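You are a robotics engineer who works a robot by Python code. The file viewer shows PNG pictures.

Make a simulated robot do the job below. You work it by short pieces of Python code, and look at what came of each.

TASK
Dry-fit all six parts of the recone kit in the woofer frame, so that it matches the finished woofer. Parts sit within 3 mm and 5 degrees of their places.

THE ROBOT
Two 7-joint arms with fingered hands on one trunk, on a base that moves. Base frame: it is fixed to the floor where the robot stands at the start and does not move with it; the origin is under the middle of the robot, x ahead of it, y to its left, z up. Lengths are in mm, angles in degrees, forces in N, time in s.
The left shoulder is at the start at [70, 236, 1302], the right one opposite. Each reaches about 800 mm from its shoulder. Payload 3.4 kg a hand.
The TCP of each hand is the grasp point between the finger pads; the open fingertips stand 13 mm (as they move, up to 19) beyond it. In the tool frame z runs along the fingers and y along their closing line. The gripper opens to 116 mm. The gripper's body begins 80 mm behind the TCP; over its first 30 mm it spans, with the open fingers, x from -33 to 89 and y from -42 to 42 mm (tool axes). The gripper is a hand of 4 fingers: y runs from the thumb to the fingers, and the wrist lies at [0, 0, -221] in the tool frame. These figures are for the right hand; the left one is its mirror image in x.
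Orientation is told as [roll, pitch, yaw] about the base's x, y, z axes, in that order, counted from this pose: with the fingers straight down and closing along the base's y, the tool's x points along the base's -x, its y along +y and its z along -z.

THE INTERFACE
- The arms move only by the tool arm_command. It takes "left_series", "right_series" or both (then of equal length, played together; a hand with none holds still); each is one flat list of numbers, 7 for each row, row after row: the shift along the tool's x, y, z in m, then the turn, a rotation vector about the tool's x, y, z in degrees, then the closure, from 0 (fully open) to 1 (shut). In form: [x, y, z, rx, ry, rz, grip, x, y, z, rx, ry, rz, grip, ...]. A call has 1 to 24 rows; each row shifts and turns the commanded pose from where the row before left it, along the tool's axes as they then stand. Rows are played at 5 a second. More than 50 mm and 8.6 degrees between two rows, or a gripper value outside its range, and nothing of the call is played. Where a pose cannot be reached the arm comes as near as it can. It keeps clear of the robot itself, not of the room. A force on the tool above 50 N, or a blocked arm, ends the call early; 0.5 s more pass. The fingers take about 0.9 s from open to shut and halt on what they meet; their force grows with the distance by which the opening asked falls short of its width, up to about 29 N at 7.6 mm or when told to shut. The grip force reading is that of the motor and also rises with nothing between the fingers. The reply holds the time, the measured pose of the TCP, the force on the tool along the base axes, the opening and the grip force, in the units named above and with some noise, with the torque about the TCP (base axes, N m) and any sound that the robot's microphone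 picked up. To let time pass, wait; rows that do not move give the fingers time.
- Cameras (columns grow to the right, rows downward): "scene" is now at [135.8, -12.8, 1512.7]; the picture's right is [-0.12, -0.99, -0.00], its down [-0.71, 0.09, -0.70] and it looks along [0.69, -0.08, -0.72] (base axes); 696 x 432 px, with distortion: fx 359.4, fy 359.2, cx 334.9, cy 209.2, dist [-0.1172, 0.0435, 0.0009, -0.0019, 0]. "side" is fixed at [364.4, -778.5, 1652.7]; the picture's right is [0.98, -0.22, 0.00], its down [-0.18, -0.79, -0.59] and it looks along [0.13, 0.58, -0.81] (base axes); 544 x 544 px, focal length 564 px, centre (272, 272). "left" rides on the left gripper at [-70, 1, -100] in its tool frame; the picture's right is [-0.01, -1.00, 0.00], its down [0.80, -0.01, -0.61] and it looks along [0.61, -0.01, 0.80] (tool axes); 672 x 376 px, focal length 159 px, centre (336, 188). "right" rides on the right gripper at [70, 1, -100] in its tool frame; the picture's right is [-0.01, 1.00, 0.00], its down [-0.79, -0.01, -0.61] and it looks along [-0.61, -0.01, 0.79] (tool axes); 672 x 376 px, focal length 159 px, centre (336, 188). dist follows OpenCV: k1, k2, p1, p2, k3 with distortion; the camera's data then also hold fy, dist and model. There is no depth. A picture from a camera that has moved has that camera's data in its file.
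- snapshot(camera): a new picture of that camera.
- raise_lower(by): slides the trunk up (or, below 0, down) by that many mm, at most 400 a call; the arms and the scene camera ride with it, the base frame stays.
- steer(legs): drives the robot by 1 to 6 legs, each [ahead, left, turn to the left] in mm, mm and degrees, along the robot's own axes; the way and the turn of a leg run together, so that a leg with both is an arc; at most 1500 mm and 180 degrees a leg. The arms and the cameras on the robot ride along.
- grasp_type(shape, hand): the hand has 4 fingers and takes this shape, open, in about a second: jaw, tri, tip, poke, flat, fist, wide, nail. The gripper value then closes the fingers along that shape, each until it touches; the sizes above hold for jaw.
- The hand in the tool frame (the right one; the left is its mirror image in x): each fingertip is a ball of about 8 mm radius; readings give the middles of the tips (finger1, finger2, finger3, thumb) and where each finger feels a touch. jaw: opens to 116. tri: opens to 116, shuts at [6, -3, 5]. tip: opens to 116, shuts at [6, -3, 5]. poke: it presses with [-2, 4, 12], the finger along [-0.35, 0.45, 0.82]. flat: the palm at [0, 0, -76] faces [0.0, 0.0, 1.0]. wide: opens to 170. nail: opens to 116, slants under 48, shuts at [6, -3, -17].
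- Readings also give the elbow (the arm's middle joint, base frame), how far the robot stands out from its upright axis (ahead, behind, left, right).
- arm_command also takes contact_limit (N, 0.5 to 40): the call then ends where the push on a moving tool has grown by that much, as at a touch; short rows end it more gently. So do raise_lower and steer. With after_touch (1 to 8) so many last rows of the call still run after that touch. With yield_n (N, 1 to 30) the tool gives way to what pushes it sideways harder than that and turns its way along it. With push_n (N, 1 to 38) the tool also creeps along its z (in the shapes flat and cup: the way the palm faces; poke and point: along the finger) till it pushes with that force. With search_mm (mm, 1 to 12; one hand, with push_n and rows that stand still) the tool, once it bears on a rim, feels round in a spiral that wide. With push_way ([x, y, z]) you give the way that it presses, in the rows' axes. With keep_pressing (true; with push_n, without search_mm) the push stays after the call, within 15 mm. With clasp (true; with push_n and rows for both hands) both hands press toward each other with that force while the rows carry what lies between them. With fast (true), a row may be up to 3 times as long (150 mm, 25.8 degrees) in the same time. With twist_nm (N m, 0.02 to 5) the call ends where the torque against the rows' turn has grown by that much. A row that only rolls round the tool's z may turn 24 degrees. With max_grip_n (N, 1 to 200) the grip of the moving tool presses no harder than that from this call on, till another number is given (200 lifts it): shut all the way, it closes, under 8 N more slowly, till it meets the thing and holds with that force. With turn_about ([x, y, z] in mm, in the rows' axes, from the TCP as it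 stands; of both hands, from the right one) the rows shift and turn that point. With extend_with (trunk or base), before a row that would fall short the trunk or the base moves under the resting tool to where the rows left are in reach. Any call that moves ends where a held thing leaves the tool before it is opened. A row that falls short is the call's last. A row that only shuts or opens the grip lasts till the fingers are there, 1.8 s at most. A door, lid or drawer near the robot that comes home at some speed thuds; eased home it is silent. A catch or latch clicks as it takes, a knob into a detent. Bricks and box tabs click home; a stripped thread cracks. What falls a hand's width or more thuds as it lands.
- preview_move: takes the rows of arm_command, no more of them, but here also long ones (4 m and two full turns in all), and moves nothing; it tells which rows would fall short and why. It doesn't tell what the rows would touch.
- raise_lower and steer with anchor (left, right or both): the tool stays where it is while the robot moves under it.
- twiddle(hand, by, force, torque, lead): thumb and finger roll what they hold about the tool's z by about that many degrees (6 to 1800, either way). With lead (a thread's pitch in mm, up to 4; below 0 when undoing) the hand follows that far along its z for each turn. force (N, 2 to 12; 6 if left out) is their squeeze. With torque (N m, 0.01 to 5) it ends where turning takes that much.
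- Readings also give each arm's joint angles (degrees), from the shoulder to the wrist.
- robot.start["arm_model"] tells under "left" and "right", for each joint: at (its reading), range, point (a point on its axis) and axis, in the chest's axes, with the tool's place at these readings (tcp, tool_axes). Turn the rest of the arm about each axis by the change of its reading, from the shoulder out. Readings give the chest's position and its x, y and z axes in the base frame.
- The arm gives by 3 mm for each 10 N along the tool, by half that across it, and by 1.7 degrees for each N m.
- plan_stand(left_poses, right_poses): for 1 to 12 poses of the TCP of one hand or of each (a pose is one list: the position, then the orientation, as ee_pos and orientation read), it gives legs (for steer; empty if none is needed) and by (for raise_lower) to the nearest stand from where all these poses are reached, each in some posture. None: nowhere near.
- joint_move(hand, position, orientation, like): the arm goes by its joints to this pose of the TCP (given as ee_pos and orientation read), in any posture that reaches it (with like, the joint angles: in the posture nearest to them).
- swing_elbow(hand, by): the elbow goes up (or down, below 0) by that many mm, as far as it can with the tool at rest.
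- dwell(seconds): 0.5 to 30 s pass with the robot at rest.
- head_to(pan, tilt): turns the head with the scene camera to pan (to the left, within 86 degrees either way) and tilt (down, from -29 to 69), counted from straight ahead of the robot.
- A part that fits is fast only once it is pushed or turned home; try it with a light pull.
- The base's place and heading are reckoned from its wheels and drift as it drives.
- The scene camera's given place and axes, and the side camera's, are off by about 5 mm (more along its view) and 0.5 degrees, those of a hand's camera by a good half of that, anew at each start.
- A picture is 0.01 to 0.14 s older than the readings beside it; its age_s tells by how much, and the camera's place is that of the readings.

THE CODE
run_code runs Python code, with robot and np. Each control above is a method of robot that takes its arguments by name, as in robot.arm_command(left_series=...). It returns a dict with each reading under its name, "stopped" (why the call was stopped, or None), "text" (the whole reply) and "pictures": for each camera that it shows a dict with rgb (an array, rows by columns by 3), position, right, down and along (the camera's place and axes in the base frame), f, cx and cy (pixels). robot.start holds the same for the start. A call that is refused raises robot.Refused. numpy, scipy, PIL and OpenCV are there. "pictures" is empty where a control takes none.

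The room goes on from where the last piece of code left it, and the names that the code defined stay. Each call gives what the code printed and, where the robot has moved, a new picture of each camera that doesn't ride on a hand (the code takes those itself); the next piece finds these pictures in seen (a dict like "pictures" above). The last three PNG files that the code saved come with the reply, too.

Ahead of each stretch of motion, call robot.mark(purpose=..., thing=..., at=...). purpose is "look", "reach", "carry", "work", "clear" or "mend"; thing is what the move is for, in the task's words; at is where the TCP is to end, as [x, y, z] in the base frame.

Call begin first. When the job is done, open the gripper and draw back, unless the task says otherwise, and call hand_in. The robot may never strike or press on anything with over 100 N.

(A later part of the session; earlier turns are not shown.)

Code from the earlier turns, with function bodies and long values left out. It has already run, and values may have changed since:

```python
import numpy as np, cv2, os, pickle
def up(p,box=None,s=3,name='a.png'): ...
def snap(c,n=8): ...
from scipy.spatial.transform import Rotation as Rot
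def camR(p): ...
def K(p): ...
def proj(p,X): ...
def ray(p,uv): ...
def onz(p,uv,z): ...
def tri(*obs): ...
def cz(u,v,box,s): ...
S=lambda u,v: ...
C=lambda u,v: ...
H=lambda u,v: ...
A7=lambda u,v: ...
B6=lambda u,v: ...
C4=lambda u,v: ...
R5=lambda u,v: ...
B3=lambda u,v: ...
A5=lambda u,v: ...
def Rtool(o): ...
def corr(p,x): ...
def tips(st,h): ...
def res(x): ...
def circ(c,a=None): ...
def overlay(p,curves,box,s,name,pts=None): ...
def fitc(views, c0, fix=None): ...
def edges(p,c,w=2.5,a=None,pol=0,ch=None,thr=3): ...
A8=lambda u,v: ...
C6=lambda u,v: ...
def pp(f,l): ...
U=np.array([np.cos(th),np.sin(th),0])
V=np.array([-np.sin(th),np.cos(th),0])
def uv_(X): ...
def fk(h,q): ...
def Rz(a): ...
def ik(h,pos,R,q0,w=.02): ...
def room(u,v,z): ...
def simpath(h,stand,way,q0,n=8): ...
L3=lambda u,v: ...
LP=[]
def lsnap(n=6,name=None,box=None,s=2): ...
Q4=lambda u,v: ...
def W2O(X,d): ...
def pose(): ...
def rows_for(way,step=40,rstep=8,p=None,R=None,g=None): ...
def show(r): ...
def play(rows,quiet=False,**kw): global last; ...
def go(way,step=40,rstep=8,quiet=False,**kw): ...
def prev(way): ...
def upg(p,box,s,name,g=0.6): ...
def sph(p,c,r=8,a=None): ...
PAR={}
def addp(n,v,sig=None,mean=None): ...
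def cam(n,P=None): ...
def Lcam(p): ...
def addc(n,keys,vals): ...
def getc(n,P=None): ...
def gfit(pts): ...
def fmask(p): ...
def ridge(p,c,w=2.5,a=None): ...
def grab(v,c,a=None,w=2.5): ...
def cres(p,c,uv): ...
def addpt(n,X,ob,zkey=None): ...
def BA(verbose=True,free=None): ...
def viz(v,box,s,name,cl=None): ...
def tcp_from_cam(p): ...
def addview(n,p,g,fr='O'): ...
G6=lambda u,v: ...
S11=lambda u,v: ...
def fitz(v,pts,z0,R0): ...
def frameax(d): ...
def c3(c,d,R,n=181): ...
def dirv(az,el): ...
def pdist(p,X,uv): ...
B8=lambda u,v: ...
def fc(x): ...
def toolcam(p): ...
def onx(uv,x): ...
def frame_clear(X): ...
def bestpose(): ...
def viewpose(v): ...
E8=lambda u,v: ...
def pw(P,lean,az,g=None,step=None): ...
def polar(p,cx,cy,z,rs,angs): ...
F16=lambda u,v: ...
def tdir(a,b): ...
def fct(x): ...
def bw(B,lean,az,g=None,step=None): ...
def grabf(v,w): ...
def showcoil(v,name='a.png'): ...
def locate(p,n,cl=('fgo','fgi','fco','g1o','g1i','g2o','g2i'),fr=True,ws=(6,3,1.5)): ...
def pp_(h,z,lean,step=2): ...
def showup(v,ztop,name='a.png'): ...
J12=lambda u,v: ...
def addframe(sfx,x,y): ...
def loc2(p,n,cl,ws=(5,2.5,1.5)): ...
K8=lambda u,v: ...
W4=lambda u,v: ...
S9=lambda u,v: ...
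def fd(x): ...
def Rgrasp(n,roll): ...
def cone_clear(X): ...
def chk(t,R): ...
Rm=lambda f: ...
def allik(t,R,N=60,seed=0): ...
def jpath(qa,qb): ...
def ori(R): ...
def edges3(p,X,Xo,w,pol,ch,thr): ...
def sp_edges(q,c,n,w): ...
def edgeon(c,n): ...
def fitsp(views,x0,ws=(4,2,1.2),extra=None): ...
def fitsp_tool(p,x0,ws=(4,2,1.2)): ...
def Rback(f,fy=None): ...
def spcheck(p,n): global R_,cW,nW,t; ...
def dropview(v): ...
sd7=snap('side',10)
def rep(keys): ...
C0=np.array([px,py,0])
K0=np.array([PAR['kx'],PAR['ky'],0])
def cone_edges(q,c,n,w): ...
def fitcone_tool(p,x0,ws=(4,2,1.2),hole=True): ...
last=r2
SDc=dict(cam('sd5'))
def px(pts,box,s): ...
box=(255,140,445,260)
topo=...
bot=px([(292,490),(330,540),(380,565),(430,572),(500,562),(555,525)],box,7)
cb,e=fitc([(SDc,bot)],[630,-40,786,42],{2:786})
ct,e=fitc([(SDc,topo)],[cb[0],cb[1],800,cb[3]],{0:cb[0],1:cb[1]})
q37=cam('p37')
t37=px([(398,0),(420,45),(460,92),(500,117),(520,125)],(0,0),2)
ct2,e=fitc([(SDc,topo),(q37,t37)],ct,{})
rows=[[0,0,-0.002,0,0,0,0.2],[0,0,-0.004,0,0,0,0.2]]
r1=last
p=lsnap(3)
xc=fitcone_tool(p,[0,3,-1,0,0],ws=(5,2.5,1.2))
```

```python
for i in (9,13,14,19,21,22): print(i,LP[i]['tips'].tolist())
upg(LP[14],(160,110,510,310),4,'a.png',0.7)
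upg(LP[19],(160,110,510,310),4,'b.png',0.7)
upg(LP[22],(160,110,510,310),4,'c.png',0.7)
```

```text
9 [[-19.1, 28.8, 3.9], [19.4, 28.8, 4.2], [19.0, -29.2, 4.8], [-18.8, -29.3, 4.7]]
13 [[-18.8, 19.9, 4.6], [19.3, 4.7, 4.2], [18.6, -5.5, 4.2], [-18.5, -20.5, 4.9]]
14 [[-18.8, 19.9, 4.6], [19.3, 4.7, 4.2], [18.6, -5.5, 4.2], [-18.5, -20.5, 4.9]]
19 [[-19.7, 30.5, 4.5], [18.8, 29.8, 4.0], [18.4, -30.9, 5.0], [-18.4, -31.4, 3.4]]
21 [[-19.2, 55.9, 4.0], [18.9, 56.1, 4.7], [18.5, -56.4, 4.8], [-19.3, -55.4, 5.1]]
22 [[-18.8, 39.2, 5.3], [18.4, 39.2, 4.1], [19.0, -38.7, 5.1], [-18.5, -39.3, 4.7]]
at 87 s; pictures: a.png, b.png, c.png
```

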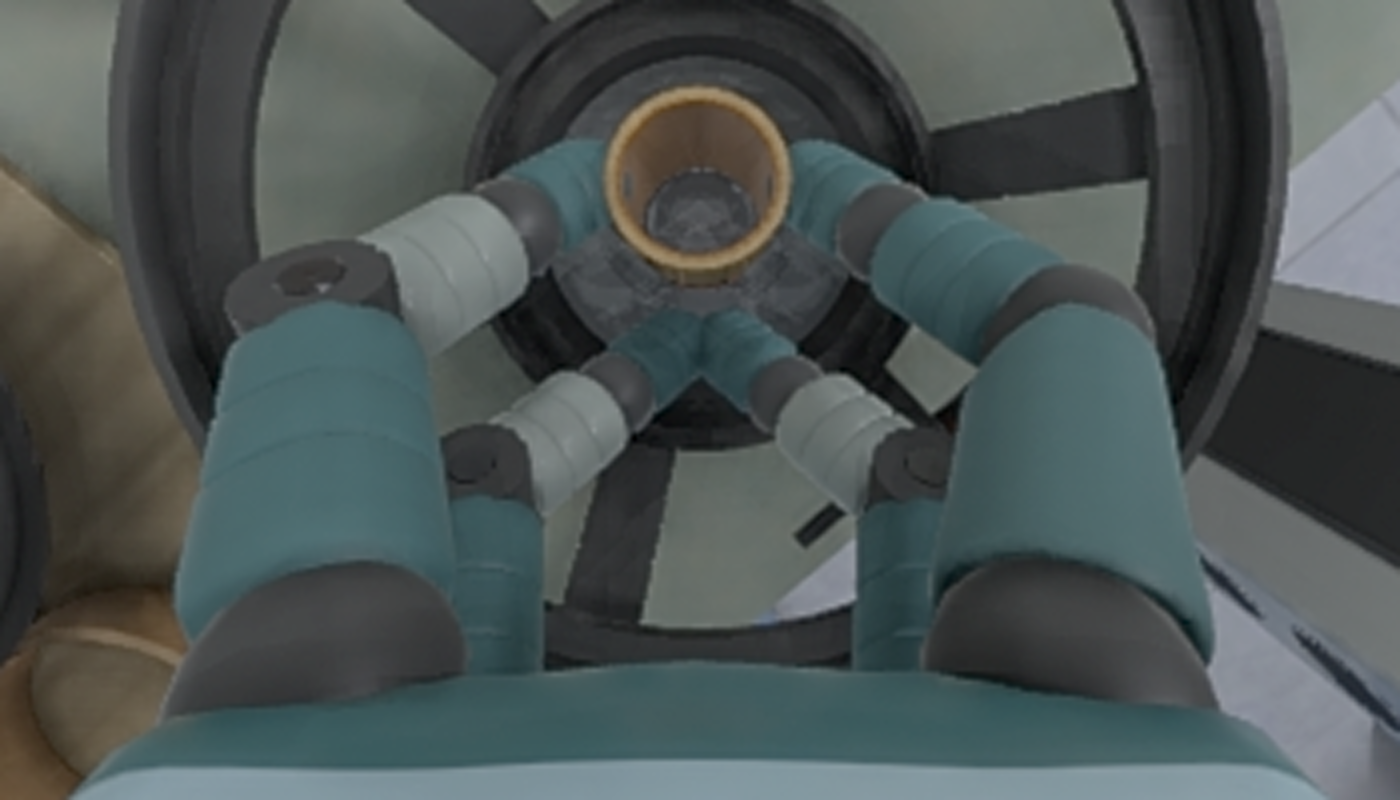

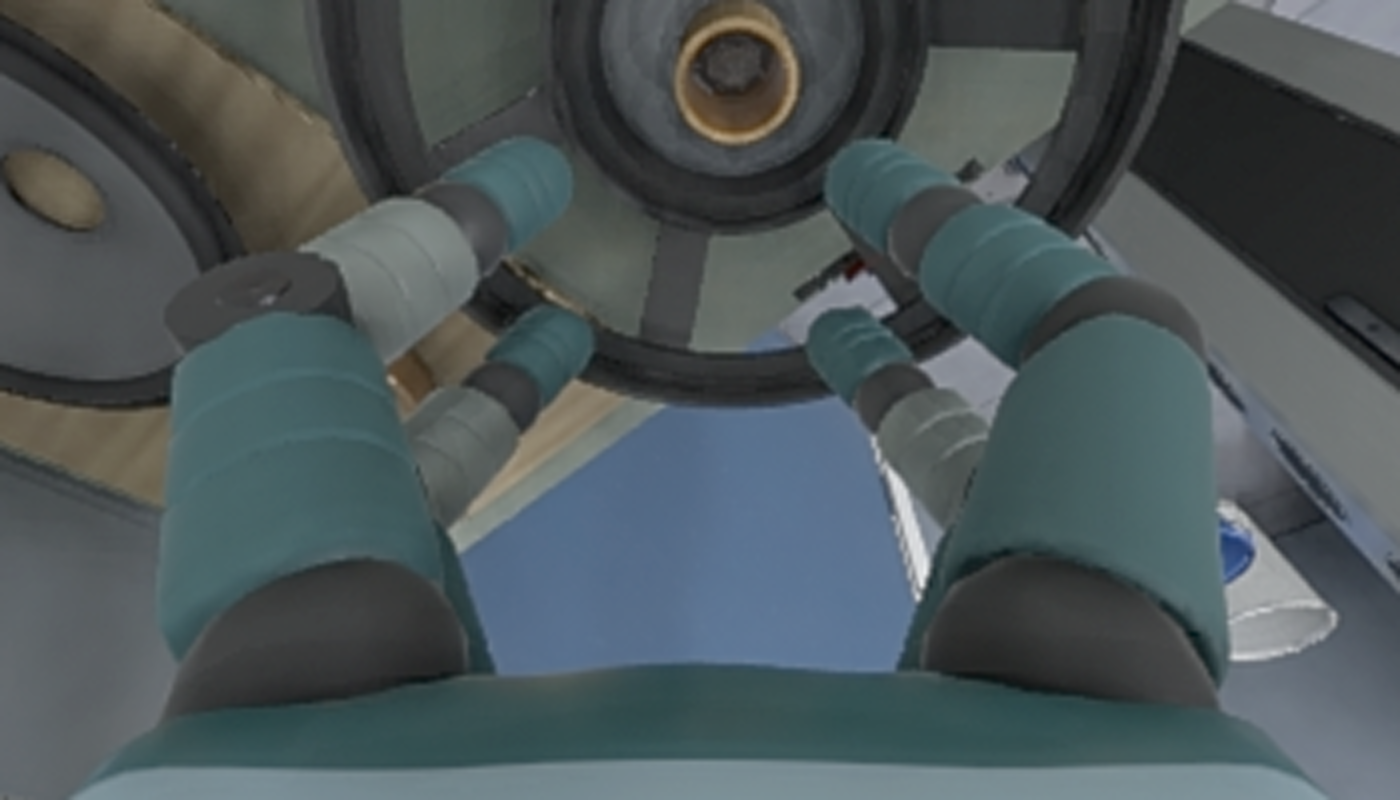

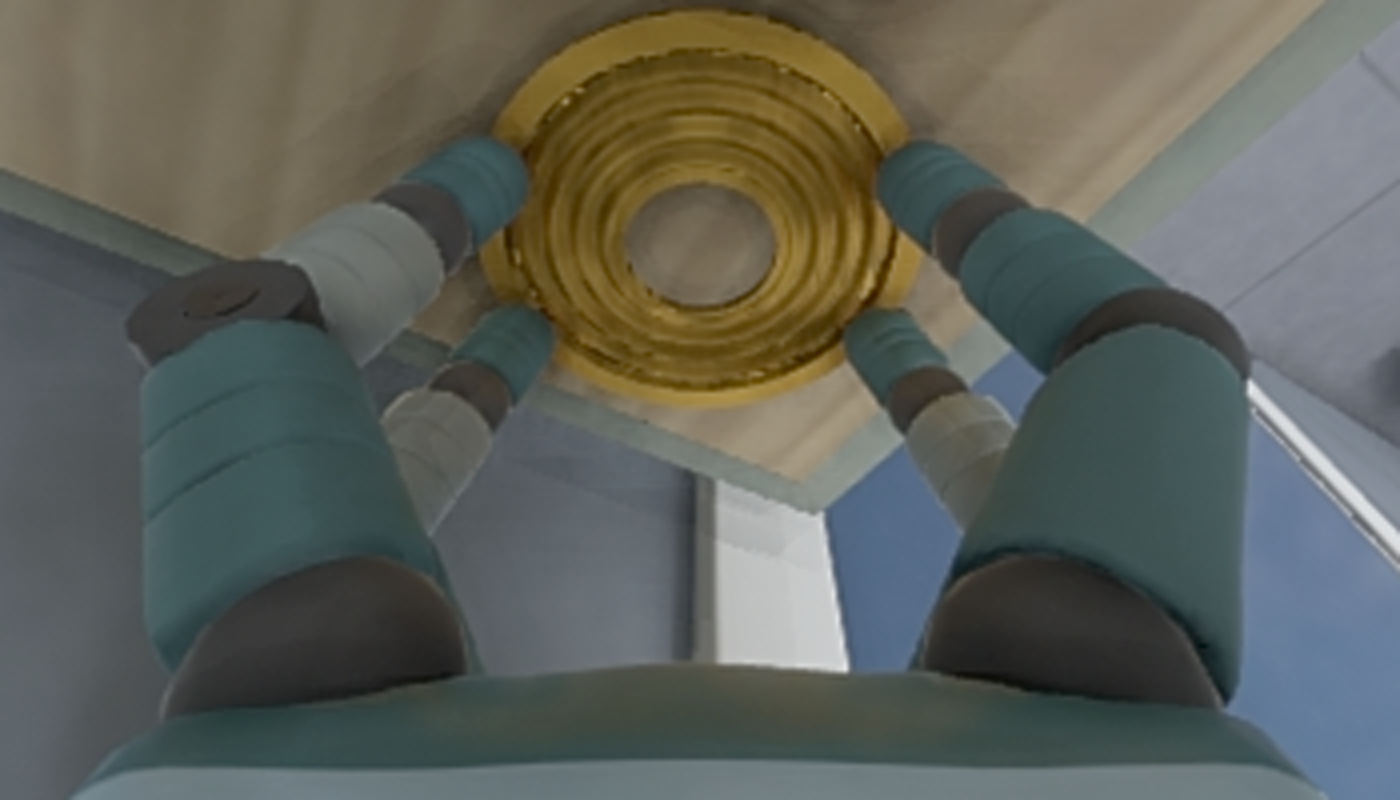

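```python
b=(160,110)
print('closed far: knuckle',onx(px([(475,460),(920,462)],b,4),9.5).round(1),'dip',onx(px([(612,395),(788,395)],b,4),19).round(1),'tip',onx(px([(680,335),(725,335)],b,4),19).round(1))
print('y20 near: knuckle',onx(px([(310,275)],b,4),-28.5).round(1),'dip',onx(px([(505,228),(888,230)],b,4),-19).round(1))
print('y30 near: knuckle',onx(px([(252,290)],b,4),-28.5).round(1),'dip',onx(px([(452,232),(938,235)],b,4),-19).round(1))
print('y39 near: knuckle',onx(px([(220,297)],b,4),-28.5).round(1),'dip',onx(px([(418,232),(980,238)],b,4),-19).round(1))
print('wide near: knuckle',onx(px([(367,390)],(0,0),2),-28.5).round(1))
print('base',onx(px([(315,690),(1070,690)],b,4),-19).round(1))
# widths of the middle link (far finger)
print(onx(px([(555,375),(625,440),(490,425),(545,505)],b,4),19).round(1))
```

```text
closed far: knuckle [[  9.5  34.5 -35.3]
 [  9.5 -35.4 -35.2]] dip [[ 19.   16.6 -11.3]
 [ 19.  -18.  -11. ]] tip [[19.   3.8  7.3]
 [19.  -6.1  7.5]]
y20 near: knuckle [[-28.5  44.1 -40. ]] dip [[-19.   30.3 -12.6]
 [-19.  -30.4 -12.1]]
y30 near: knuckle [[-28.5  49.  -43.1]] dip [[-19.   38.2 -14. ]
 [-19.  -37.9 -13.5]]
y39 near: knuckle [[-28.5  51.7 -44.4]] dip [[-19.   43.5 -14.1]
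 [-19.  -44.3 -14.3]]
wide near: knuckle [[-28.5  59.6 -51.9]]
base [[-19.   27.6 -80.2]
 [-19.  -28.4 -80. ]]
[[ 19.   28.7  -5.7]
 [ 19.   12.9 -22.8]
 [ 19.   38.3 -19.3]
 [ 19.   24.6 -36.8]]
at 87 s; pictures: none, as the robot has not moved
```

```python
def fing(y):
    ys=[5,20,30,39,66,85]
    pip=np.array([np.interp(y,ys,[35,44,49,51.7,57,59.6]),np.interp(y,ys,[-35.3,-40,-43,-44.4,-49,-52])])
    tip=np.array([y,np.interp(y,[66,80,85,93],[4.6,-3.6,-6,-13])]); dip=tip+(pip-tip)*.41; base=np.array([28,-82.])
    out=[]
    for a,b,r0,r1,n in [(tip,dip,8,8.3,6),(dip,pip,8.8,11,8),(pip,base,11.5,12,8)]:
        for f in np.linspace(0,1,n): out.append([*(a+(b-a)*f),r0+(r1-r0)*f])
    return np.array(out)
def hand(y):
    F=fing(y); S_=[];L_=[]
    for sx in(-19,19):
        for sy in(1,-1):
            for f in F: S_.append([sx,sy*f[0],f[1],f[2]]); L_.append('lo' if sy>0 else 'up')
    for x in(-23,0,23):
        for y_ in(-32,0,32):
            for z in(-86,-100,-113): S_.append([x,y_,z,10.5]); L_.append('body')
    for x in(-50,-72):
        for y_ in(-22,0,22): S_.append([x,y_,-102,18]); L_.append('cam')
    for z in(-150,-180,-221): S_.append([0,0,z,42]); L_.append('wr')
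    return np.array(S_,float),np.array(L_)
def prof(P): P=np.array(P,float); return np.concatenate([np.linspace(a,b,max(2,int(np.linalg.norm(b-a)*2))) for a,b in zip(P[:-1],P[1:])])
from scipy.spatial import cKDTree
T_cone=cKDTree(prof([[15.8,-32.2],[15.8,-29.4],[63.67,0],[65,2.6],[69.2,4],[73.4,2.6],[74.7,0],[79.9,0],[79.9,-3],[63.7,-3],[18,-31],[18,-32.2]]))
T_fr=cKDTree(prof([[46.4,817.4],[50.3,817.4],[73.3,849],[73.3,852],[81,852],[81,855],[84,855],[84,860],[87.7,860],[87.7,847],[78,847],[54,815],[54,779]]))
T_fin=cKDTree(prof([[0,845],[28,838],[64,855],[74.7,863],[84,863],[87.7,860],[87.7,847],[78,847],[54,815],[54,779]]))
T_ring=cKDTree(prof([[39,786],[39,804.3],[43.5,804.3],[43.5,786]]))
RING=np.array([638.2,-18.3]); FIN=np.array([735.5,-301.3])
def rz_(X,c): return np.c_[np.linalg.norm(X[:,:2]-c[:2],axis=1),X[:,2]]
def clear(t,R,y,cone=None):
    S_,L_=hand(y); X=t+S_[:,:3]@R.T; r=S_[:,3]; o={}
    for n,T_,c in[('frame',T_fr,C0),('fin',T_fin,FIN),('ring',T_ring,RING)]:
        d=T_.query(rz_(X,np.array(c)))[0]-r; o[n]=(round(float(d.min()),1),str(L_[d.argmin()]))
    o['z']=round(float((X[:,2]-r).min()),1); o['v']=round(float((X@V+r).max())); o['u']=round(float((X@U+r).max()))
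    if cone is not None:
        c,n=cone; D=X-c; h=D@n; d=T_cone.query(np.c_[np.linalg.norm(D-h[:,None]*n,axis=1),h])[0]-r
        o['cone lo/up']=(round(float(d[L_=='lo'].min()),1),round(float(d[L_=='up'].min()),1))
    return o
def Rw(psi,gam):
    e=np.array([np.cos(np.radians(psi)),np.sin(np.radians(psi)),0]); g=np.radians(gam); Z=np.array([0,0,1.])
    z=-e*np.cos(g)-Z*np.sin(g); y=e*np.sin(g)-Z*np.cos(g); return np.c_[np.cross(y,z),y,z],e
def wpose(c,psi,gam,r,h):
    R,e=Rw(psi,gam); return c+e*r+np.array([0,0,h])-4.6*R[:,2],R
t,R=bestpose(); Kc=t+R@xc[:3]; print(Kc, t)
Kc=np.array([742.3,-70.5,818.2]); Z=np.array([0,0,1.])
for psi in(190,194,198):
    print(psi)
    for gam,r,h,y in[(56,86,20,22),(56,86,4,22),(52,76,1,22),(48,66,-1.5,21),(44,58,-4,18),(42,54,-5.5,15),(42,54,-5.5,9)]:
        t,R=wpose(Kc,psi,gam,r,h); print(' ',gam,r,h,clear(t,R,y,(Kc,Z)))
```

```text
[741.8113003  -71.90233823 818.36336583] [744.16253139 -67.71539869 818.69706866]
190
  56 86 20 {'frame': (23.1, 'lo'), 'fin': (112.5, 'up'), 'ring': (15.1, 'lo'), 'z': 817.9, 'v': 150, 'u': 690, 'cone lo/up': (19.2, 20.3)}
  56 86 4 {'frame': (21.7, 'lo'), 'fin': (111.4, 'up'), 'ring': (1.9, 'lo'), 'z': 801.9, 'v': 150, 'u': 690, 'cone lo/up': (18.6, 4.4)}
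  52 76 1 {'frame': (20.1, 'body'), 'fin': (110.6, 'up'), 'ring': (-0.9, 'lo'), 'z': 797.7, 'v': 152, 'u': 699, 'cone lo/up': (10.1, 4.4)}
  48 66 -1.5 {'frame': (20.0, 'body'), 'fin': (110.0, 'up'), 'ring': (-0.9, 'lo'), 'z': 794.6, 'v': 153, 'u': 706, 'cone lo/up': (5.1, 6.9)}
  44 58 -4 {'frame': (18.5, 'body'), 'fin': (109.3, 'up'), 'ring': (-1.4, 'lo'), 'z': 793.3, 'v': 154, 'u': 710, 'cone lo/up': (3.7, 7.1)}
  42 54 -5.5 {'frame': (17.2, 'body'), 'fin': (108.8, 'up'), 'ring': (-1.9, 'lo'), 'z': 793.6, 'v': 154, 'u': 712, 'cone lo/up': (2.6, 5.1)}
  42 54 -5.5 {'frame': (17.2, 'body'), 'fin': (108.6, 'up'), 'ring': (-0.5, 'lo'), 'z': 798.0, 'v': 154, 'u': 708, 'cone lo/up': (-1.7, -0.7)}
194
  56 86 20 {'frame': (14.3, 'lo'), 'fin': (107.5, 'up'), 'ring': (18.6, 'lo'), 'z': 817.9, 'v': 140, 'u': 694, 'cone lo/up': (19.2, 20.3)}
  56 86 4 {'frame': (12.7, 'lo'), 'fin': (106.3, 'up'), 'ring': (8.5, 'lo'), 'z': 801.9, 'v': 140, 'u': 694, 'cone lo/up': (18.6, 4.4)}
  52 76 1 {'frame': (11.8, 'body'), 'fin': (106.0, 'up'), 'ring': (5.6, 'lo'), 'z': 797.7, 'v': 142, 'u': 702, 'cone lo/up': (10.1, 4.4)}
  48 66 -1.5 {'frame': (11.8, 'body'), 'fin': (105.8, 'up'), 'ring': (5.3, 'lo'), 'z': 794.6, 'v': 143, 'u': 709, 'cone lo/up': (5.1, 6.9)}
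  44 58 -4 {'frame': (9.9, 'body'), 'fin': (105.2, 'up'), 'ring': (4.7, 'lo'), 'z': 793.3, 'v': 144, 'u': 713, 'cone lo/up': (3.7, 7.1)}
  42 54 -5.5 {'frame': (7.9, 'body'), 'fin': (104.8, 'up'), 'ring': (4.3, 'lo'), 'z': 793.6, 'v': 144, 'u': 714, 'cone lo/up': (2.6, 5.1)}
  42 54 -5.5 {'frame': (7.9, 'body'), 'fin': (104.4, 'up'), 'ring': (5.0, 'lo'), 'z': 798.0, 'v': 144, 'u': 711, 'cone lo/up': (-1.7, -0.7)}
198
  56 86 20 {'frame': (6.5, 'lo'), 'fin': (102.6, 'up'), 'ring': (23.4, 'lo'), 'z': 817.9, 'v': 130, 'u': 697, 'cone lo/up': (19.2, 20.3)}
  56 86 4 {'frame': (4.5, 'lo'), 'fin': (101.3, 'up'), 'ring': (15.5, 'lo'), 'z': 801.9, 'v': 130, 'u': 697, 'cone lo/up': (18.6, 4.4)}
  52 76 1 {'frame': (5.1, 'body'), 'fin': (101.4, 'up'), 'ring': (12.2, 'lo'), 'z': 797.7, 'v': 132, 'u': 705, 'cone lo/up': (10.1, 4.4)}
  48 66 -1.5 {'frame': (5.0, 'body'), 'fin': (101.5, 'up'), 'ring': (11.3, 'lo'), 'z': 794.6, 'v': 133, 'u': 712, 'cone lo/up': (5.1, 6.9)}
  44 58 -4 {'frame': (2.2, 'body'), 'fin': (101.0, 'up'), 'ring': (11.1, 'lo'), 'z': 793.3, 'v': 134, 'u': 716, 'cone lo/up': (3.7, 7.1)}
  42 54 -5.5 {'frame': (0.3, 'body'), 'fin': (100.6, 'up'), 'ring': (10.5, 'lo'), 'z': 793.6, 'v': 135, 'u': 717, 'cone lo/up': (2.6, 5.1)}
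  42 54 -5.5 {'frame': (0.3, 'body'), 'fin': (100.1, 'up'), 'ring': (10.8, 'lo'), 'z': 798.0, 'v': 135, 'u': 714, 'cone lo/up': (-1.7, -0.7)}
at 87 s; pictures: none, as the robot has not moved
```

```python
ch=np.array(last['chest position']); Rc=np.array(last['chest axes']).T
def sim(way,q=None,cone=None,ys=None,n=4):
    q=np.array(last['left_joint angles'],float) if q is None else q; p,R=pose()
    for j,w in enumerate(way):
        Rw_=Rtool([0,0,w[1]]) if np.isscalar(w[1]) else w[1]; rv=Rot.from_matrix(R.T@Rw_).as_rotvec(); m=max(n,int(np.degrees(np.linalg.norm(rv))/8),int(np.linalg.norm(w[0]-p)/30))
        emax=0
        for k in range(1,m+1):
            pk=p+(np.array(w[0])-p)*k/m; Rk=R@Rot.from_rotvec(rv*k/m).as_matrix()
            q,e=ik('left',Rc.T@(pk-ch),Rc.T@Rk,q); emax=max(emax,e)
        p,R=np.array(w[0],float),Rw_; _,_,P=fk('left',q)
        print(j,p.round(),'q',q.round(),'err',round(emax,1),'elbow uv',uv_(Rc@P[3]+ch)[0],'wr',(Rc@P[5]+ch).round())
    return q
t0,R0_=pose()
C0=np.array([PAR['px'],PAR['py'],0.])
way=[(t0+[0,0,25],135,0.04),wpose(Kc,195,56,86,35),wpose(Kc,195,56,86,4),wpose(Kc,195,42,54,-5.5),wpose(Kc,195,44,54,95),wpose(C0+Z*818,150,44,54,95),wpose(C0+Z*818,150,42,54,58),wpose(C0+Z*818,150,62,95,58)]
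sim(way)
rows=rows_for([(w[0],w[1]) for w in way],step=400,rstep=60)
print(len(rows)); print(robot.preview_move(left_series=[float(x) for r_ in rows for x in r_])['text'])
```

```text
0 [744. -67. 843.] q [  47.   67.  -79.   85. -105.   61.   84.] err 0.0 elbow uv [ 487.  205. 1218.] wr [ 744.  -67. 1064.]
1 [657. -93. 857.] q [  87.   65. -145.  123. -162.   64.  128.] err 16.2 elbow uv [ 515.  204. 1275.] wr [ 556. -138. 1050.]
2 [657. -93. 826.] q [  82.   58. -145.  116. -162.   62.  134.] err 19.2 elbow uv [ 538.  185. 1261.] wr [ 559. -143. 1019.]
3 [687. -85. 816.] q [  76.   44. -145.  106. -162.   75.  146.] err 37.9 elbow uv [ 578.  137. 1232.] wr [ 560. -175.  975.]
4 [687. -85. 916.] q [  95.   67. -145.  128. -162.   75.  126.] err 36.8 elbow uv [ 509.  209. 1292.] wr [ 564. -153. 1089.]
5 [ 520. -208.  916.] q [  80.   23. -145.  142. -162.  101.  133.] err 72.9 elbow uv [ 626.   51. 1239.] wr [ 384. -242. 1096.]
6 [ 520. -208.  879.] q [  77.   22. -145.  136. -162.   98.  133.] err 81.8 elbow uv [ 622.   47. 1223.] wr [ 388. -248. 1070.]
7 [ 486. -188.  880.] q [ -64.  -21.    7.  142. -162.   55.  -43.] err 75.0 elbow uv [ 148. -111. 1168.] wr [ 402. -129. 1067.]
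8
left hand would fall short: row 2, 3, 4, 5, 6, 7, 8 (row 2: joint 5 at its end (1 is at the shoulder); short by 16.0 mm and 8.0 degrees; another posture of the arm reaches the last pose; with extend_with the robot looks for a place from which the rows are in reach)
left fingertips at the last pose, as now bent (base frame): [[433.0, -138.0, 846.0], [412.0, -170.0, 846.0], [535.0, -241.0, 922.0], [554.0, -208.0, 922.0]]
at 87 s; pictures: scene, side
```

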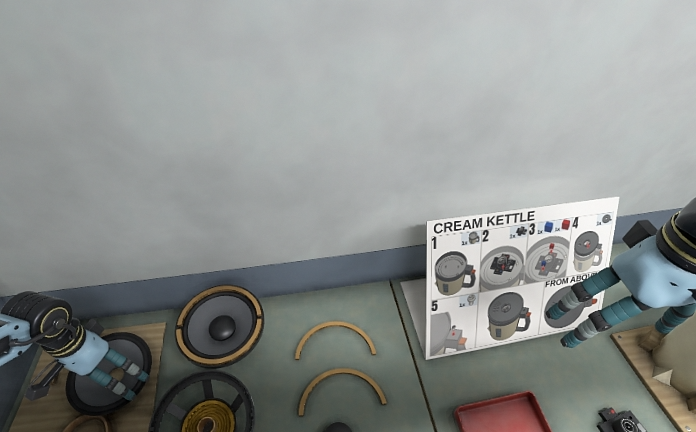

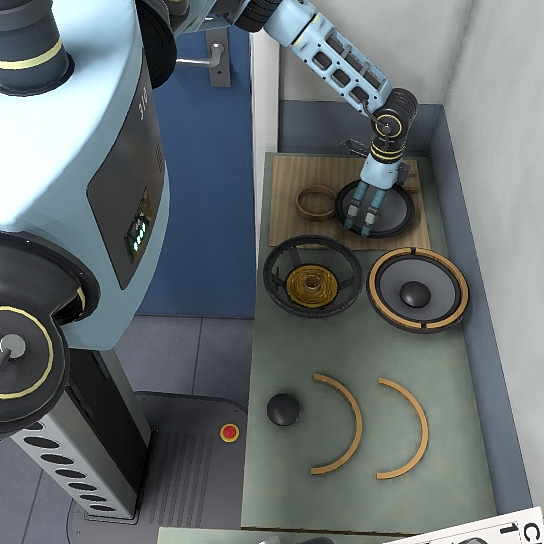

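```python
def lst(t,R,N=40):
    so=allik(t,R,N); rows=[]
    for q in so:
        _,_,P=fk('left',q); rows.append(np.r_[q,uv_(Rc@P[3]+ch)[0]])
    rows=np.array(sorted(rows,key=lambda r:(r[5]>0,r[2]))).round().astype(int) if rows else []
    print(rows[::2] if len(rows)>14 else rows)
np.set_printoptions(linewidth=200,suppress=True)
print('grasp'); lst(*wpose(Kc,195,42,54,-5.5))
print('pre'); lst(*wpose(Kc,195,56,86,35))
print('place150'); lst(*wpose(C0+Z*818,150,42,54,58))
print('vertical at frame yaw60'); lst(C0+Z*870,Rtool([0,0,60]))
```

```text
grasp
[[  47   63 -114  108  -12  -71  -45  483  198 1196]
 [  40   64 -106  108  -14  -70  -48  470  201 1190]
 [  28   65  -92  108  -16  -69  -53  450  204 1180]
 [  14   64  -75  108  -18  -67  -59  425  204 1168]
 [ -27   40  -19  108  -29  -55  -92  304  142 1100]
 [ 168  123  137  108  -24  -63  -73  368  190 1138]
 [ 162  128  145  108  -25  -61  -78  349  180 1127]
 [  16   65  -78  108  162   68  122  430  204 1170]
 [ -32   10    2  108  151   41   56  255   28 1062]
 [ -30   -6   13  108  156   34   34  258  -46 1056]
 [ 168  123  137  108  156   63  107  368  190 1138]
 [ 168  123  137  108  156   63  107  368  190 1138]
 [ 162  128  145  108  155   61  102  349  180 1127]]
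pre
[[  47   76 -105  124    5  -65  -62  450  226 1236]
 [  23   76  -78  124    4  -66  -68  427  227 1221]
 [ -28   55  -18  124   -1  -66  -96  330  194 1149]
 [ -31   50  -14  124   -2  -66 -101  313  180 1135]
 [ 168  111  140  124    2  -66  -80  382  221 1189]
 [ 168  111  140  124    2  -66  -80  382  221 1189]
 [ 164  113  145  124    1  -66  -82  374  218 1183]]
place150
[[  35   71 -122  134  -48  -67  -70  438  219 1204]
 [  11   73  -96  134  -49  -61  -75  402  224 1201]
 [ -56   54  -24  134  -49  -38 -101  257  192 1187]
 [ 142  113  135  134  -51  -49  -87  324  219 1194]
 [  19   73 -105  134  131   63  107  413  223 1202]
 [  10   73  -95  134  131   61  105  400  224 1201]
 [ -42   65  -40  134  129   47   91  312  216 1192]
 [ 165  108  111  134  130   56  100  367  225 1198]]
vertical at frame yaw60
[[  33   57  -73  123   48  -79 -127  483  181 1167]
 [   2   43  -38  123   34  -94 -144  409  143 1094]
 [   0   41  -35  123   32  -95 -146  402  137 1088]
 [ -19  -21    1  123  -20 -102  156  311 -123 1055]
 [  98   41 -145  123 -117   46   78  598  126 1311]
 [  98   41 -145  123 -117   46   78  598  126 1311]
 [  61   58 -104  123 -126   69   62  528  180 1218]
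 [  53   58  -94  123 -128   72   59  514  182 1202]
 [  13   51  -50  123 -139   88   44  441  166 1124]
 [   5   46  -42  123 -143   92   39  421  153 1105]
 [  -6   34  -29  123 -153   99   28  381  114 1071]
 [ -19  -21    1  123  160  102  -24  311 -123 1055]
 [ -19  -21    1  123  160  102  -24  311 -123 1055]]
at 87 s; pictures: none, as the robot has not moved
```

```python
tA=t0+np.array([-15,0,55]); RA=Rtool([0,0,128])
qA=sim([(t0+[0,0,20],135),(tA,RA)])
tB,RB=wpose(Kc,195,56,86,60)
for qs in ([35,76,-90,124,4,-66,-65],[10,70,-60,124,4,-66,-75]):
    qB,e=ik('left',Rc.T@(tB-ch),Rc.T@RB,np.array(qs,float)); print(qB.round(),e)
    for f in np.linspace(0,1,11):
        t,R,P=fk('left',qA+(qB-qA)*f); t=Rc@t+ch; R=Rc@R
        print(round(f,1),t.round(),clear(t,R,22,(Kc,Z)),'el',uv_(Rc@P[3]+ch)[0])
qB,e=ik('left',Rc.T@(tB-ch),Rc.T@RB,np.array([35,76,-90,124,4,-66,-65.]))
keep=last; last=dict(last); last['left_ee_pos']=tB; last['left_orientation']=ori(RB)
sim(way[2:]+[(C0+Z*900,60)],q=qB); last=keep
```

```text
0 [744. -67. 838.] q [  47.   66.  -79.   84. -105.   60.   84.] err 0.0 elbow uv [ 488.  204. 1216.] wr [ 744.  -67. 1059.]
1 [729. -67. 873.] q [  49.   72.  -78.   94. -105.   63.   80.] err 0.0 elbow uv [ 471.  218. 1237.] wr [ 729.  -67. 1094.]
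[ 36.  79. -89. 129.   7. -67. -67.] 0.001378162601350099
0.0 [729. -67. 873.] {'frame': (100.2, 'lo'), 'fin': (106.6, 'lo'), 'ring': (64.7, 'lo'), 'z': 860.3, 'v': 199, 'u': 776, 'cone lo/up': (44.5, 49.5)} el [ 471.  218. 1237.]
0.1 [ 716. -136.  874.] {'frame': (60.1, 'lo'), 'fin': (47.8, 'lo'), 'ring': (93.4, 'lo'), 'z': 854.1, 'v': 160, 'u': 782, 'cone lo/up': (38.2, 38.4)} el [ 467.  220. 1236.]
0.2 [ 710. -195.  889.] {'frame': (32.0, 'lo'), 'fin': (23.6, 'up'), 'ring': (123.0, 'cam'), 'z': 865.3, 'v': 138, 'u': 787, 'cone lo/up': (71.1, 52.9)} el [ 463.  222. 1236.]
0.3 [ 711. -237.  912.] {'frame': (38.8, 'lo'), 'fin': (24.3, 'up'), 'ring': (130.1, 'cam'), 'z': 887.3, 'v': 126, 'u': 793, 'cone lo/up': (111.8, 96.8)} el [ 459.  223. 1236.]
0.4 [ 721. -260.  935.] {'frame': (61.5, 'lo'), 'fin': (47.0, 'lo'), 'ring': (141.6, 'cam'), 'z': 906.7, 'v': 115, 'u': 799, 'cone lo/up': (140.7, 129.0)} el [ 455.  224. 1237.]
0.5 [ 734. -264.  950.] {'frame': (69.4, 'cam'), 'fin': (64.0, 'lo'), 'ring': (148.6, 'cam'), 'z': 918.8, 'v': 104, 'u': 809, 'cone lo/up': (151.0, 144.8)} el [ 451.  226. 1237.]
0.6 [ 746. -250.  953.] {'frame': (71.0, 'cam'), 'fin': (61.7, 'lo'), 'ring': (145.3, 'cam'), 'z': 919.8, 'v': 94, 'u': 814, 'cone lo/up': (141.9, 141.8)} el [ 447.  227. 1238.]
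0.7 [ 749. -222.  943.] {'frame': (66.3, 'lo'), 'fin': (45.9, 'lo'), 'ring': (132.6, 'cam'), 'z': 908.9, 'v': 87, 'u': 809, 'cone lo/up': (114.2, 121.5)} el [ 443.  229. 1239.]
0.8 [ 737. -183.  923.] {'frame': (51.0, 'lo'), 'fin': (43.1, 'lo'), 'ring': (119.4, 'cam'), 'z': 889.6, 'v': 107, 'u': 789, 'cone lo/up': (77.3, 93.6)} el [ 439.  230. 1240.]
0.9 [ 706. -139.  900.] {'frame': (40.3, 'lo'), 'fin': (52.9, 'lo'), 'ring': (100.1, 'lo'), 'z': 869.6, 'v': 125, 'u': 751, 'cone lo/up': (48.3, 76.6)} el [ 435.  231. 1241.]
1.0 [657. -93. 882.] {'frame': (29.3, 'lo'), 'fin': (110.1, 'lo'), 'ring': (56.0, 'lo'), 'z': 857.9, 'v': 138, 'u': 694, 'cone lo/up': (46.4, 60.3)} el [ 431.  233. 1242.]
[  8.  78. -60. 129.   6. -68. -72.] 0.0015699988418410768
0.0 [729. -67. 873.] {'frame': (100.2, 'lo'), 'fin': (106.6, 'lo'), 'ring': (64.7, 'lo'), 'z': 860.3, 'v': 199, 'u': 776, 'cone lo/up': (44.5, 49.5)} el [ 471.  218. 1237.]
0.1 [ 715. -138.  873.] {'frame': (58.0, 'lo'), 'fin': (45.9, 'lo'), 'ring': (93.9, 'lo'), 'z': 852.7, 'v': 159, 'u': 781, 'cone lo/up': (37.7, 36.1)} el [ 465.  220. 1233.]
0.2 [ 709. -198.  889.] {'frame': (30.0, 'lo'), 'fin': (22.6, 'up'), 'ring': (120.4, 'cam'), 'z': 864.6, 'v': 138, 'u': 786, 'cone lo/up': (72.7, 53.8)} el [ 459.  221. 1230.]
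0.3 [ 712. -240.  913.] {'frame': (39.7, 'lo'), 'fin': (25.2, 'up'), 'ring': (128.7, 'cam'), 'z': 888.2, 'v': 127, 'u': 793, 'cone lo/up': (114.4, 99.4)} el [ 452.  223. 1228.]
0.4 [ 723. -262.  937.] {'frame': (64.2, 'lo'), 'fin': (50.1, 'lo'), 'ring': (141.2, 'cam'), 'z': 908.6, 'v': 116, 'u': 800, 'cone lo/up': (143.1, 131.5)} el [ 446.  224. 1226.]
0.5 [ 739. -263.  953.] {'frame': (69.0, 'cam'), 'fin': (67.2, 'lo'), 'ring': (148.4, 'cam'), 'z': 919.4, 'v': 105, 'u': 812, 'cone lo/up': (152.0, 147.4)} el [ 440.  226. 1225.]
0.6 [ 751. -247.  957.] {'frame': (72.1, 'cam'), 'fin': (64.1, 'lo'), 'ring': (144.8, 'cam'), 'z': 919.9, 'v': 95, 'u': 817, 'cone lo/up': (142.3, 144.1)} el [ 434.  227. 1225.]
0.7 [ 754. -217.  947.] {'frame': (70.0, 'lo'), 'fin': (49.1, 'lo'), 'ring': (131.8, 'cam'), 'z': 912.1, 'v': 91, 'u': 812, 'cone lo/up': (114.2, 123.8)} el [ 428.  228. 1224.]
0.8 [ 741. -178.  926.] {'frame': (54.6, 'lo'), 'fin': (47.8, 'lo'), 'ring': (118.8, 'cam'), 'z': 892.0, 'v': 110, 'u': 791, 'cone lo/up': (77.5, 96.2)} el [ 422.  230. 1225.]
0.9 [ 708. -136.  902.] {'frame': (41.9, 'lo'), 'fin': (55.7, 'lo'), 'ring': (99.6, 'lo'), 'z': 870.9, 'v': 127, 'u': 752, 'cone lo/up': (49.1, 79.4)} el [ 416.  231. 1226.]
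1.0 [657. -93. 882.] {'frame': (29.3, 'lo'), 'fin': (110.1, 'lo'), 'ring': (56.0, 'lo'), 'z': 857.9, 'v': 138, 'u': 694, 'cone lo/up': (46.4, 60.3)} el [ 411.  232. 1227.]
0 [657. -93. 826.] q [ 32.  72. -92. 117.   2. -63. -63.] err 0.0 elbow uv [ 444.  219. 1209.] wr [ 537. -125. 1010.]
1 [687. -85. 816.] q [ 29.  65. -93. 108. -16. -69. -53.] err 0.0 elbow uv [ 451.  203. 1181.] wr [ 528. -128.  964.]
2 [687. -85. 916.] q [ 35.  80. -89. 130.  -4. -73. -63.] err 0.0 elbow uv [ 429.  233. 1244.] wr [ 533. -127. 1070.]
3 [ 520. -208.  916.] q [  25.   78. -108.  142.  -45.  -64.  -77.] err 4.7 elbow uv [ 412.  232. 1225.] wr [ 380. -127. 1064.]
4 [ 520. -208.  879.] q [  23.   73. -109.  134.  -49.  -64.  -72.] err 0.0 elbow uv [ 418.  222. 1203.] wr [ 378. -126. 1027.]
5 [ 486. -188.  880.] q [  33.   77. -113.  142.  -21.  -61.  -87.] err 8.4 elbow uv [ 423.  230. 1225.] wr [ 394. -135. 1066.]
6 [ 570. -237.  900.] q [  63.   60. -101.  127.   57.  -72. -118.] err 9.7 elbow uv [ 524.  187. 1229.] wr [ 570. -237. 1121.]
at 87 s; pictures: none, as the robot has not moved
```

```python
robot.mark(purpose='mend',thing='cone',at=[657,-93,882])
rows=[[0,0,-0.004,0,0,0,0.06],[0,0,-0.02,0,0,0,0.06],[0,0,-0.016,0,0,0,0.45],[0,0,-0.005,0,0,0,0.835]]
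play(rows,max_grip_n=10)
last=robot.raise_lower(by=50); show(last)
ch=np.array(last['chest position']); Rc=np.array(last['chest axes']).T
p=lsnap(4,'a.png',None,2)
```

```text
stopped None
time 88.6
left_ee_pos [744.8, -67.3, 863.7]
left_orientation [0.2, 0.2, 134.9]
left_wrist_force [-0.7, -0.3, -0.2]
left_wrist_torque [0.01, 0.0, 0.0]
left_width 79.4
left_grasp_force 0.0
left_fingertips [[-19.1, 48.0, 3.4], [19.3, 49.5, 5.2], [19.1, -50.3, 4.8], [-19.0, -46.7, 5.0]]
left_joint angles [48.1, 69.5, -77.4, 89.1, -104.4, 62.8, 84.2]
elbow uv [ 481.  208. 1228.] chest [216.4, -327.1, 1306.2]
>> left joints allow a turn about the tool's z of: [250.0, -90.0]
stopped None
time 90.1
left_ee_pos [744.8, -67.9, 913.5]
left_orientation [0.3, 0.1, 134.9]
left_wrist_force [0.7, -0.4, -0.3]
left_wrist_torque [0.01, 0.02, 0.01]
left_width 27.8
left_grasp_force 0.1
left_fingertips [[-19.7, 22.2, 3.3], [18.7, 20.5, 4.0], [19.3, -20.9, 4.2], [-19.2, -21.4, 2.7]]
left_joint angles [48.8, 69.9, -78.0, 89.5, -104.2, 62.9, 84.3]
elbow uv [ 481.  212. 1278.] chest [215.7, -328.2, 1353.0]
LP 49 [ 695.2  -17.8 1013. ] [0. 0. 0.]
at 90 s; pictures: scene, side, a.png
```

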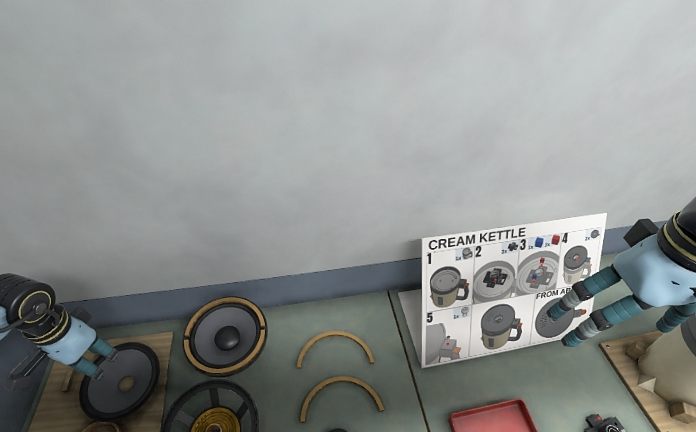

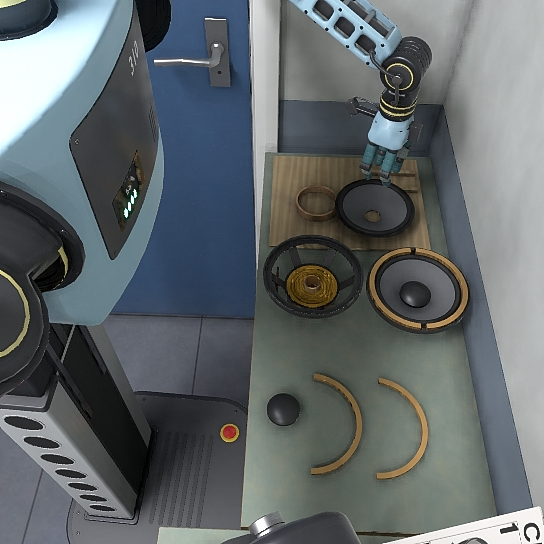

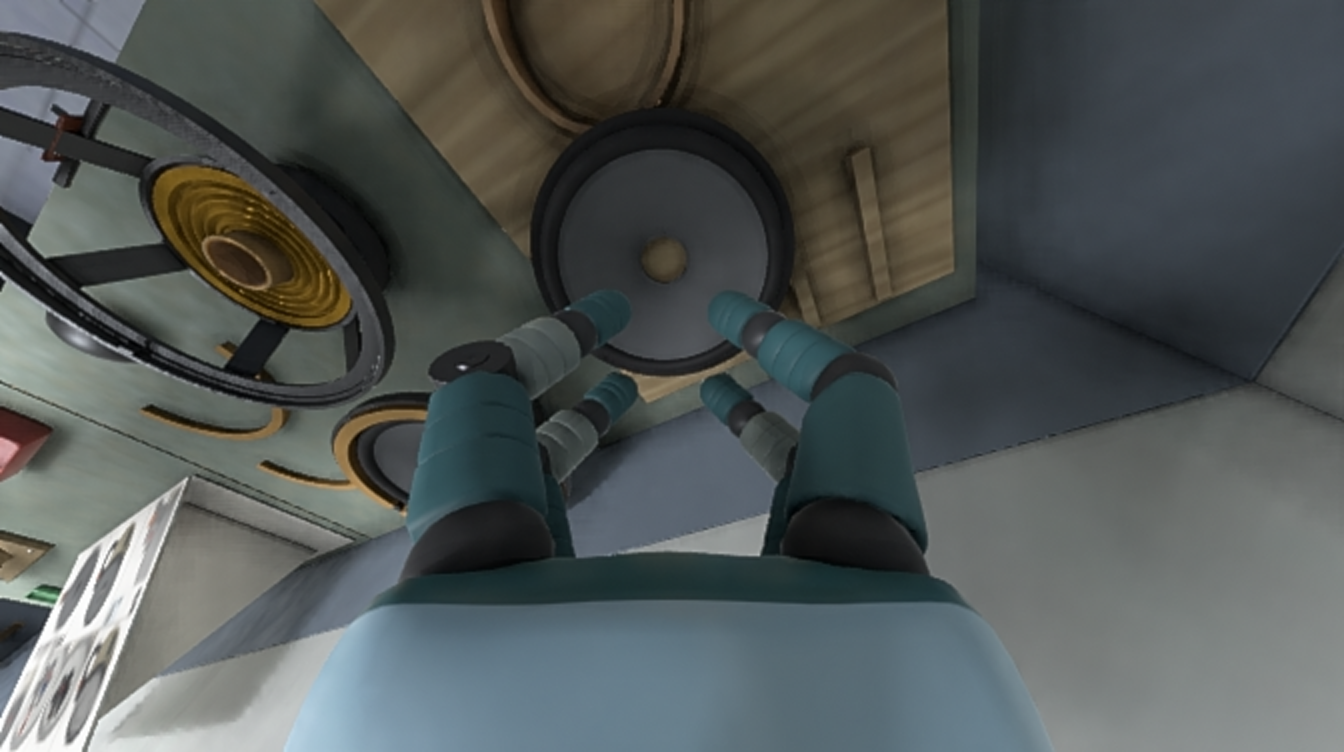

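```python
t,R=bestpose(); x0=np.r_[R.T@(Kc-t),0,0]
xc=fitcone_tool(p,x0,ws=(4,2,1.2)); Kc=t+R@xc[:3]; print(Kc)
Kc[2]=818.2
tB,RB=wpose(Kc,195,56,86,45)
qA=np.array(last['left_joint angles'],float)
qB,e=ik('left',Rc.T@(tB-ch),Rc.T@RB,np.array([33,72,-90,116,4,-64,-64.])); print(qB.round(),e)
ok=True
for f in np.linspace(0,1,11):
    t,R,P=fk('left',qA+(qB-qA)*f); t=Rc@t+ch; R=Rc@R; c=clear(t,R,22,(Kc,Z))
    print(round(f,1),t.round(),c,'el',uv_(Rc@P[3]+ch)[0])
    ok&=min(c['frame'][0],c['fin'][0],c['ring'][0],*c['cone lo/up'])>18
if ok:
    robot.mark(purpose='reach',thing='cone',at=[float(x) for x in tB])
    last=robot.joint_move(hand='left',position=[float(x) for x in tB],orientation=ori(RB),like=[float(x) for x in qB]); show(last)
    p=lsnap(4,'a.png',None,2)
```

```text
cone in tool [ 0.52  4.36 94.56 -0.12 -0.2 ] 0.1 56 23
[742.12768621 -71.46761269 818.84286485]
[ 31.  71. -91. 116.   1. -63. -62.] 0.0012258824665841849
0.0 [743. -66. 913.] {'frame': (133.2, 'lo'), 'fin': (120.3, 'lo'), 'ring': (106.6, 'lo'), 'z': 900.4, 'v': 199, 'u': 786, 'cone lo/up': (87.3, 84.8)} el [ 480.  213. 1277.]
0.1 [ 731. -131.  907.] {'frame': (84.9, 'lo'), 'fin': (65.9, 'lo'), 'ring': (119.7, 'up'), 'z': 887.4, 'v': 164, 'u': 792, 'cone lo/up': (70.7, 72.8)} el [ 477.  213. 1274.]
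0.2 [ 724. -186.  913.] {'frame': (58.6, 'lo'), 'fin': (49.3, 'up'), 'ring': (149.9, 'cam'), 'z': 889.5, 'v': 143, 'u': 797, 'cone lo/up': (86.5, 71.1)} el [ 474.  214. 1271.]
0.3 [ 724. -227.  926.] {'frame': (58.8, 'lo'), 'fin': (38.8, 'up'), 'ring': (147.9, 'cam'), 'z': 901.1, 'v': 131, 'u': 803, 'cone lo/up': (115.0, 99.9)} el [ 471.  214. 1268.]
0.4 [ 730. -251.  940.] {'frame': (71.4, 'lo'), 'fin': (52.5, 'up'), 'ring': (151.1, 'cam'), 'z': 913.6, 'v': 119, 'u': 807, 'cone lo/up': (137.2, 126.0)} el [ 467.  214. 1266.]
0.5 [ 740. -257.  947.] {'frame': (77.1, 'cam'), 'fin': (60.6, 'lo'), 'ring': (151.0, 'cam'), 'z': 917.5, 'v': 107, 'u': 814, 'cone lo/up': (144.0, 137.0)} el [ 464.  215. 1263.]
0.6 [ 748. -245.  944.] {'frame': (72.1, 'cam'), 'fin': (52.9, 'lo'), 'ring': (143.2, 'cam'), 'z': 912.4, 'v': 96, 'u': 817, 'cone lo/up': (132.3, 130.2)} el [ 460.  215. 1261.]
0.7 [ 748. -220.  931.] {'frame': (58.8, 'lo'), 'fin': (34.8, 'lo'), 'ring': (127.6, 'cam'), 'z': 897.8, 'v': 89, 'u': 809, 'cone lo/up': (103.4, 108.2)} el [ 457.  216. 1258.]
0.8 [ 735. -183.  910.] {'frame': (41.0, 'lo'), 'fin': (34.9, 'lo'), 'ring': (111.6, 'cam'), 'z': 876.8, 'v': 107, 'u': 788, 'cone lo/up': (65.3, 79.5)} el [ 453.  216. 1256.]
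0.9 [ 704. -140.  886.] {'frame': (27.7, 'lo'), 'fin': (47.2, 'lo'), 'ring': (91.3, 'lo'), 'z': 855.8, 'v': 124, 'u': 750, 'cone lo/up': (35.3, 62.3)} el [ 450.  216. 1254.]
1.0 [657. -94. 867.] {'frame': (18.9, 'lo'), 'fin': (106.6, 'up'), 'ring': (42.0, 'lo'), 'z': 842.9, 'v': 137, 'u': 695, 'cone lo/up': (33.8, 45.3)} el [ 446.  217. 1252.]
stopped None
time 92.9
left_ee_pos [656.9, -95.0, 866.8]
left_orientation [-34.1, -0.1, 104.8]
left_wrist_force [-1.2, 0.1, 0.4]
left_wrist_torque [-0.01, 0.0, 0.0]
left_width 29.0
left_grasp_force 0.0
left_fingertips [[-19.7, 22.2, 3.3], [18.7, 21.6, 4.8], [19.3, -20.9, 4.2], [-19.0, -22.2, 4.7]]
left_joint angles [29.4, 70.8, -89.4, 115.8, 0.2, -62.7, -62.4]
elbow uv [ 443.  214. 1254.] chest [216.3, -328.1, 1356.1]
LP 50 [584.5 -41.7 949.1] [0. 0. 0.]
at 93 s; pictures: scene, side, a.png
```

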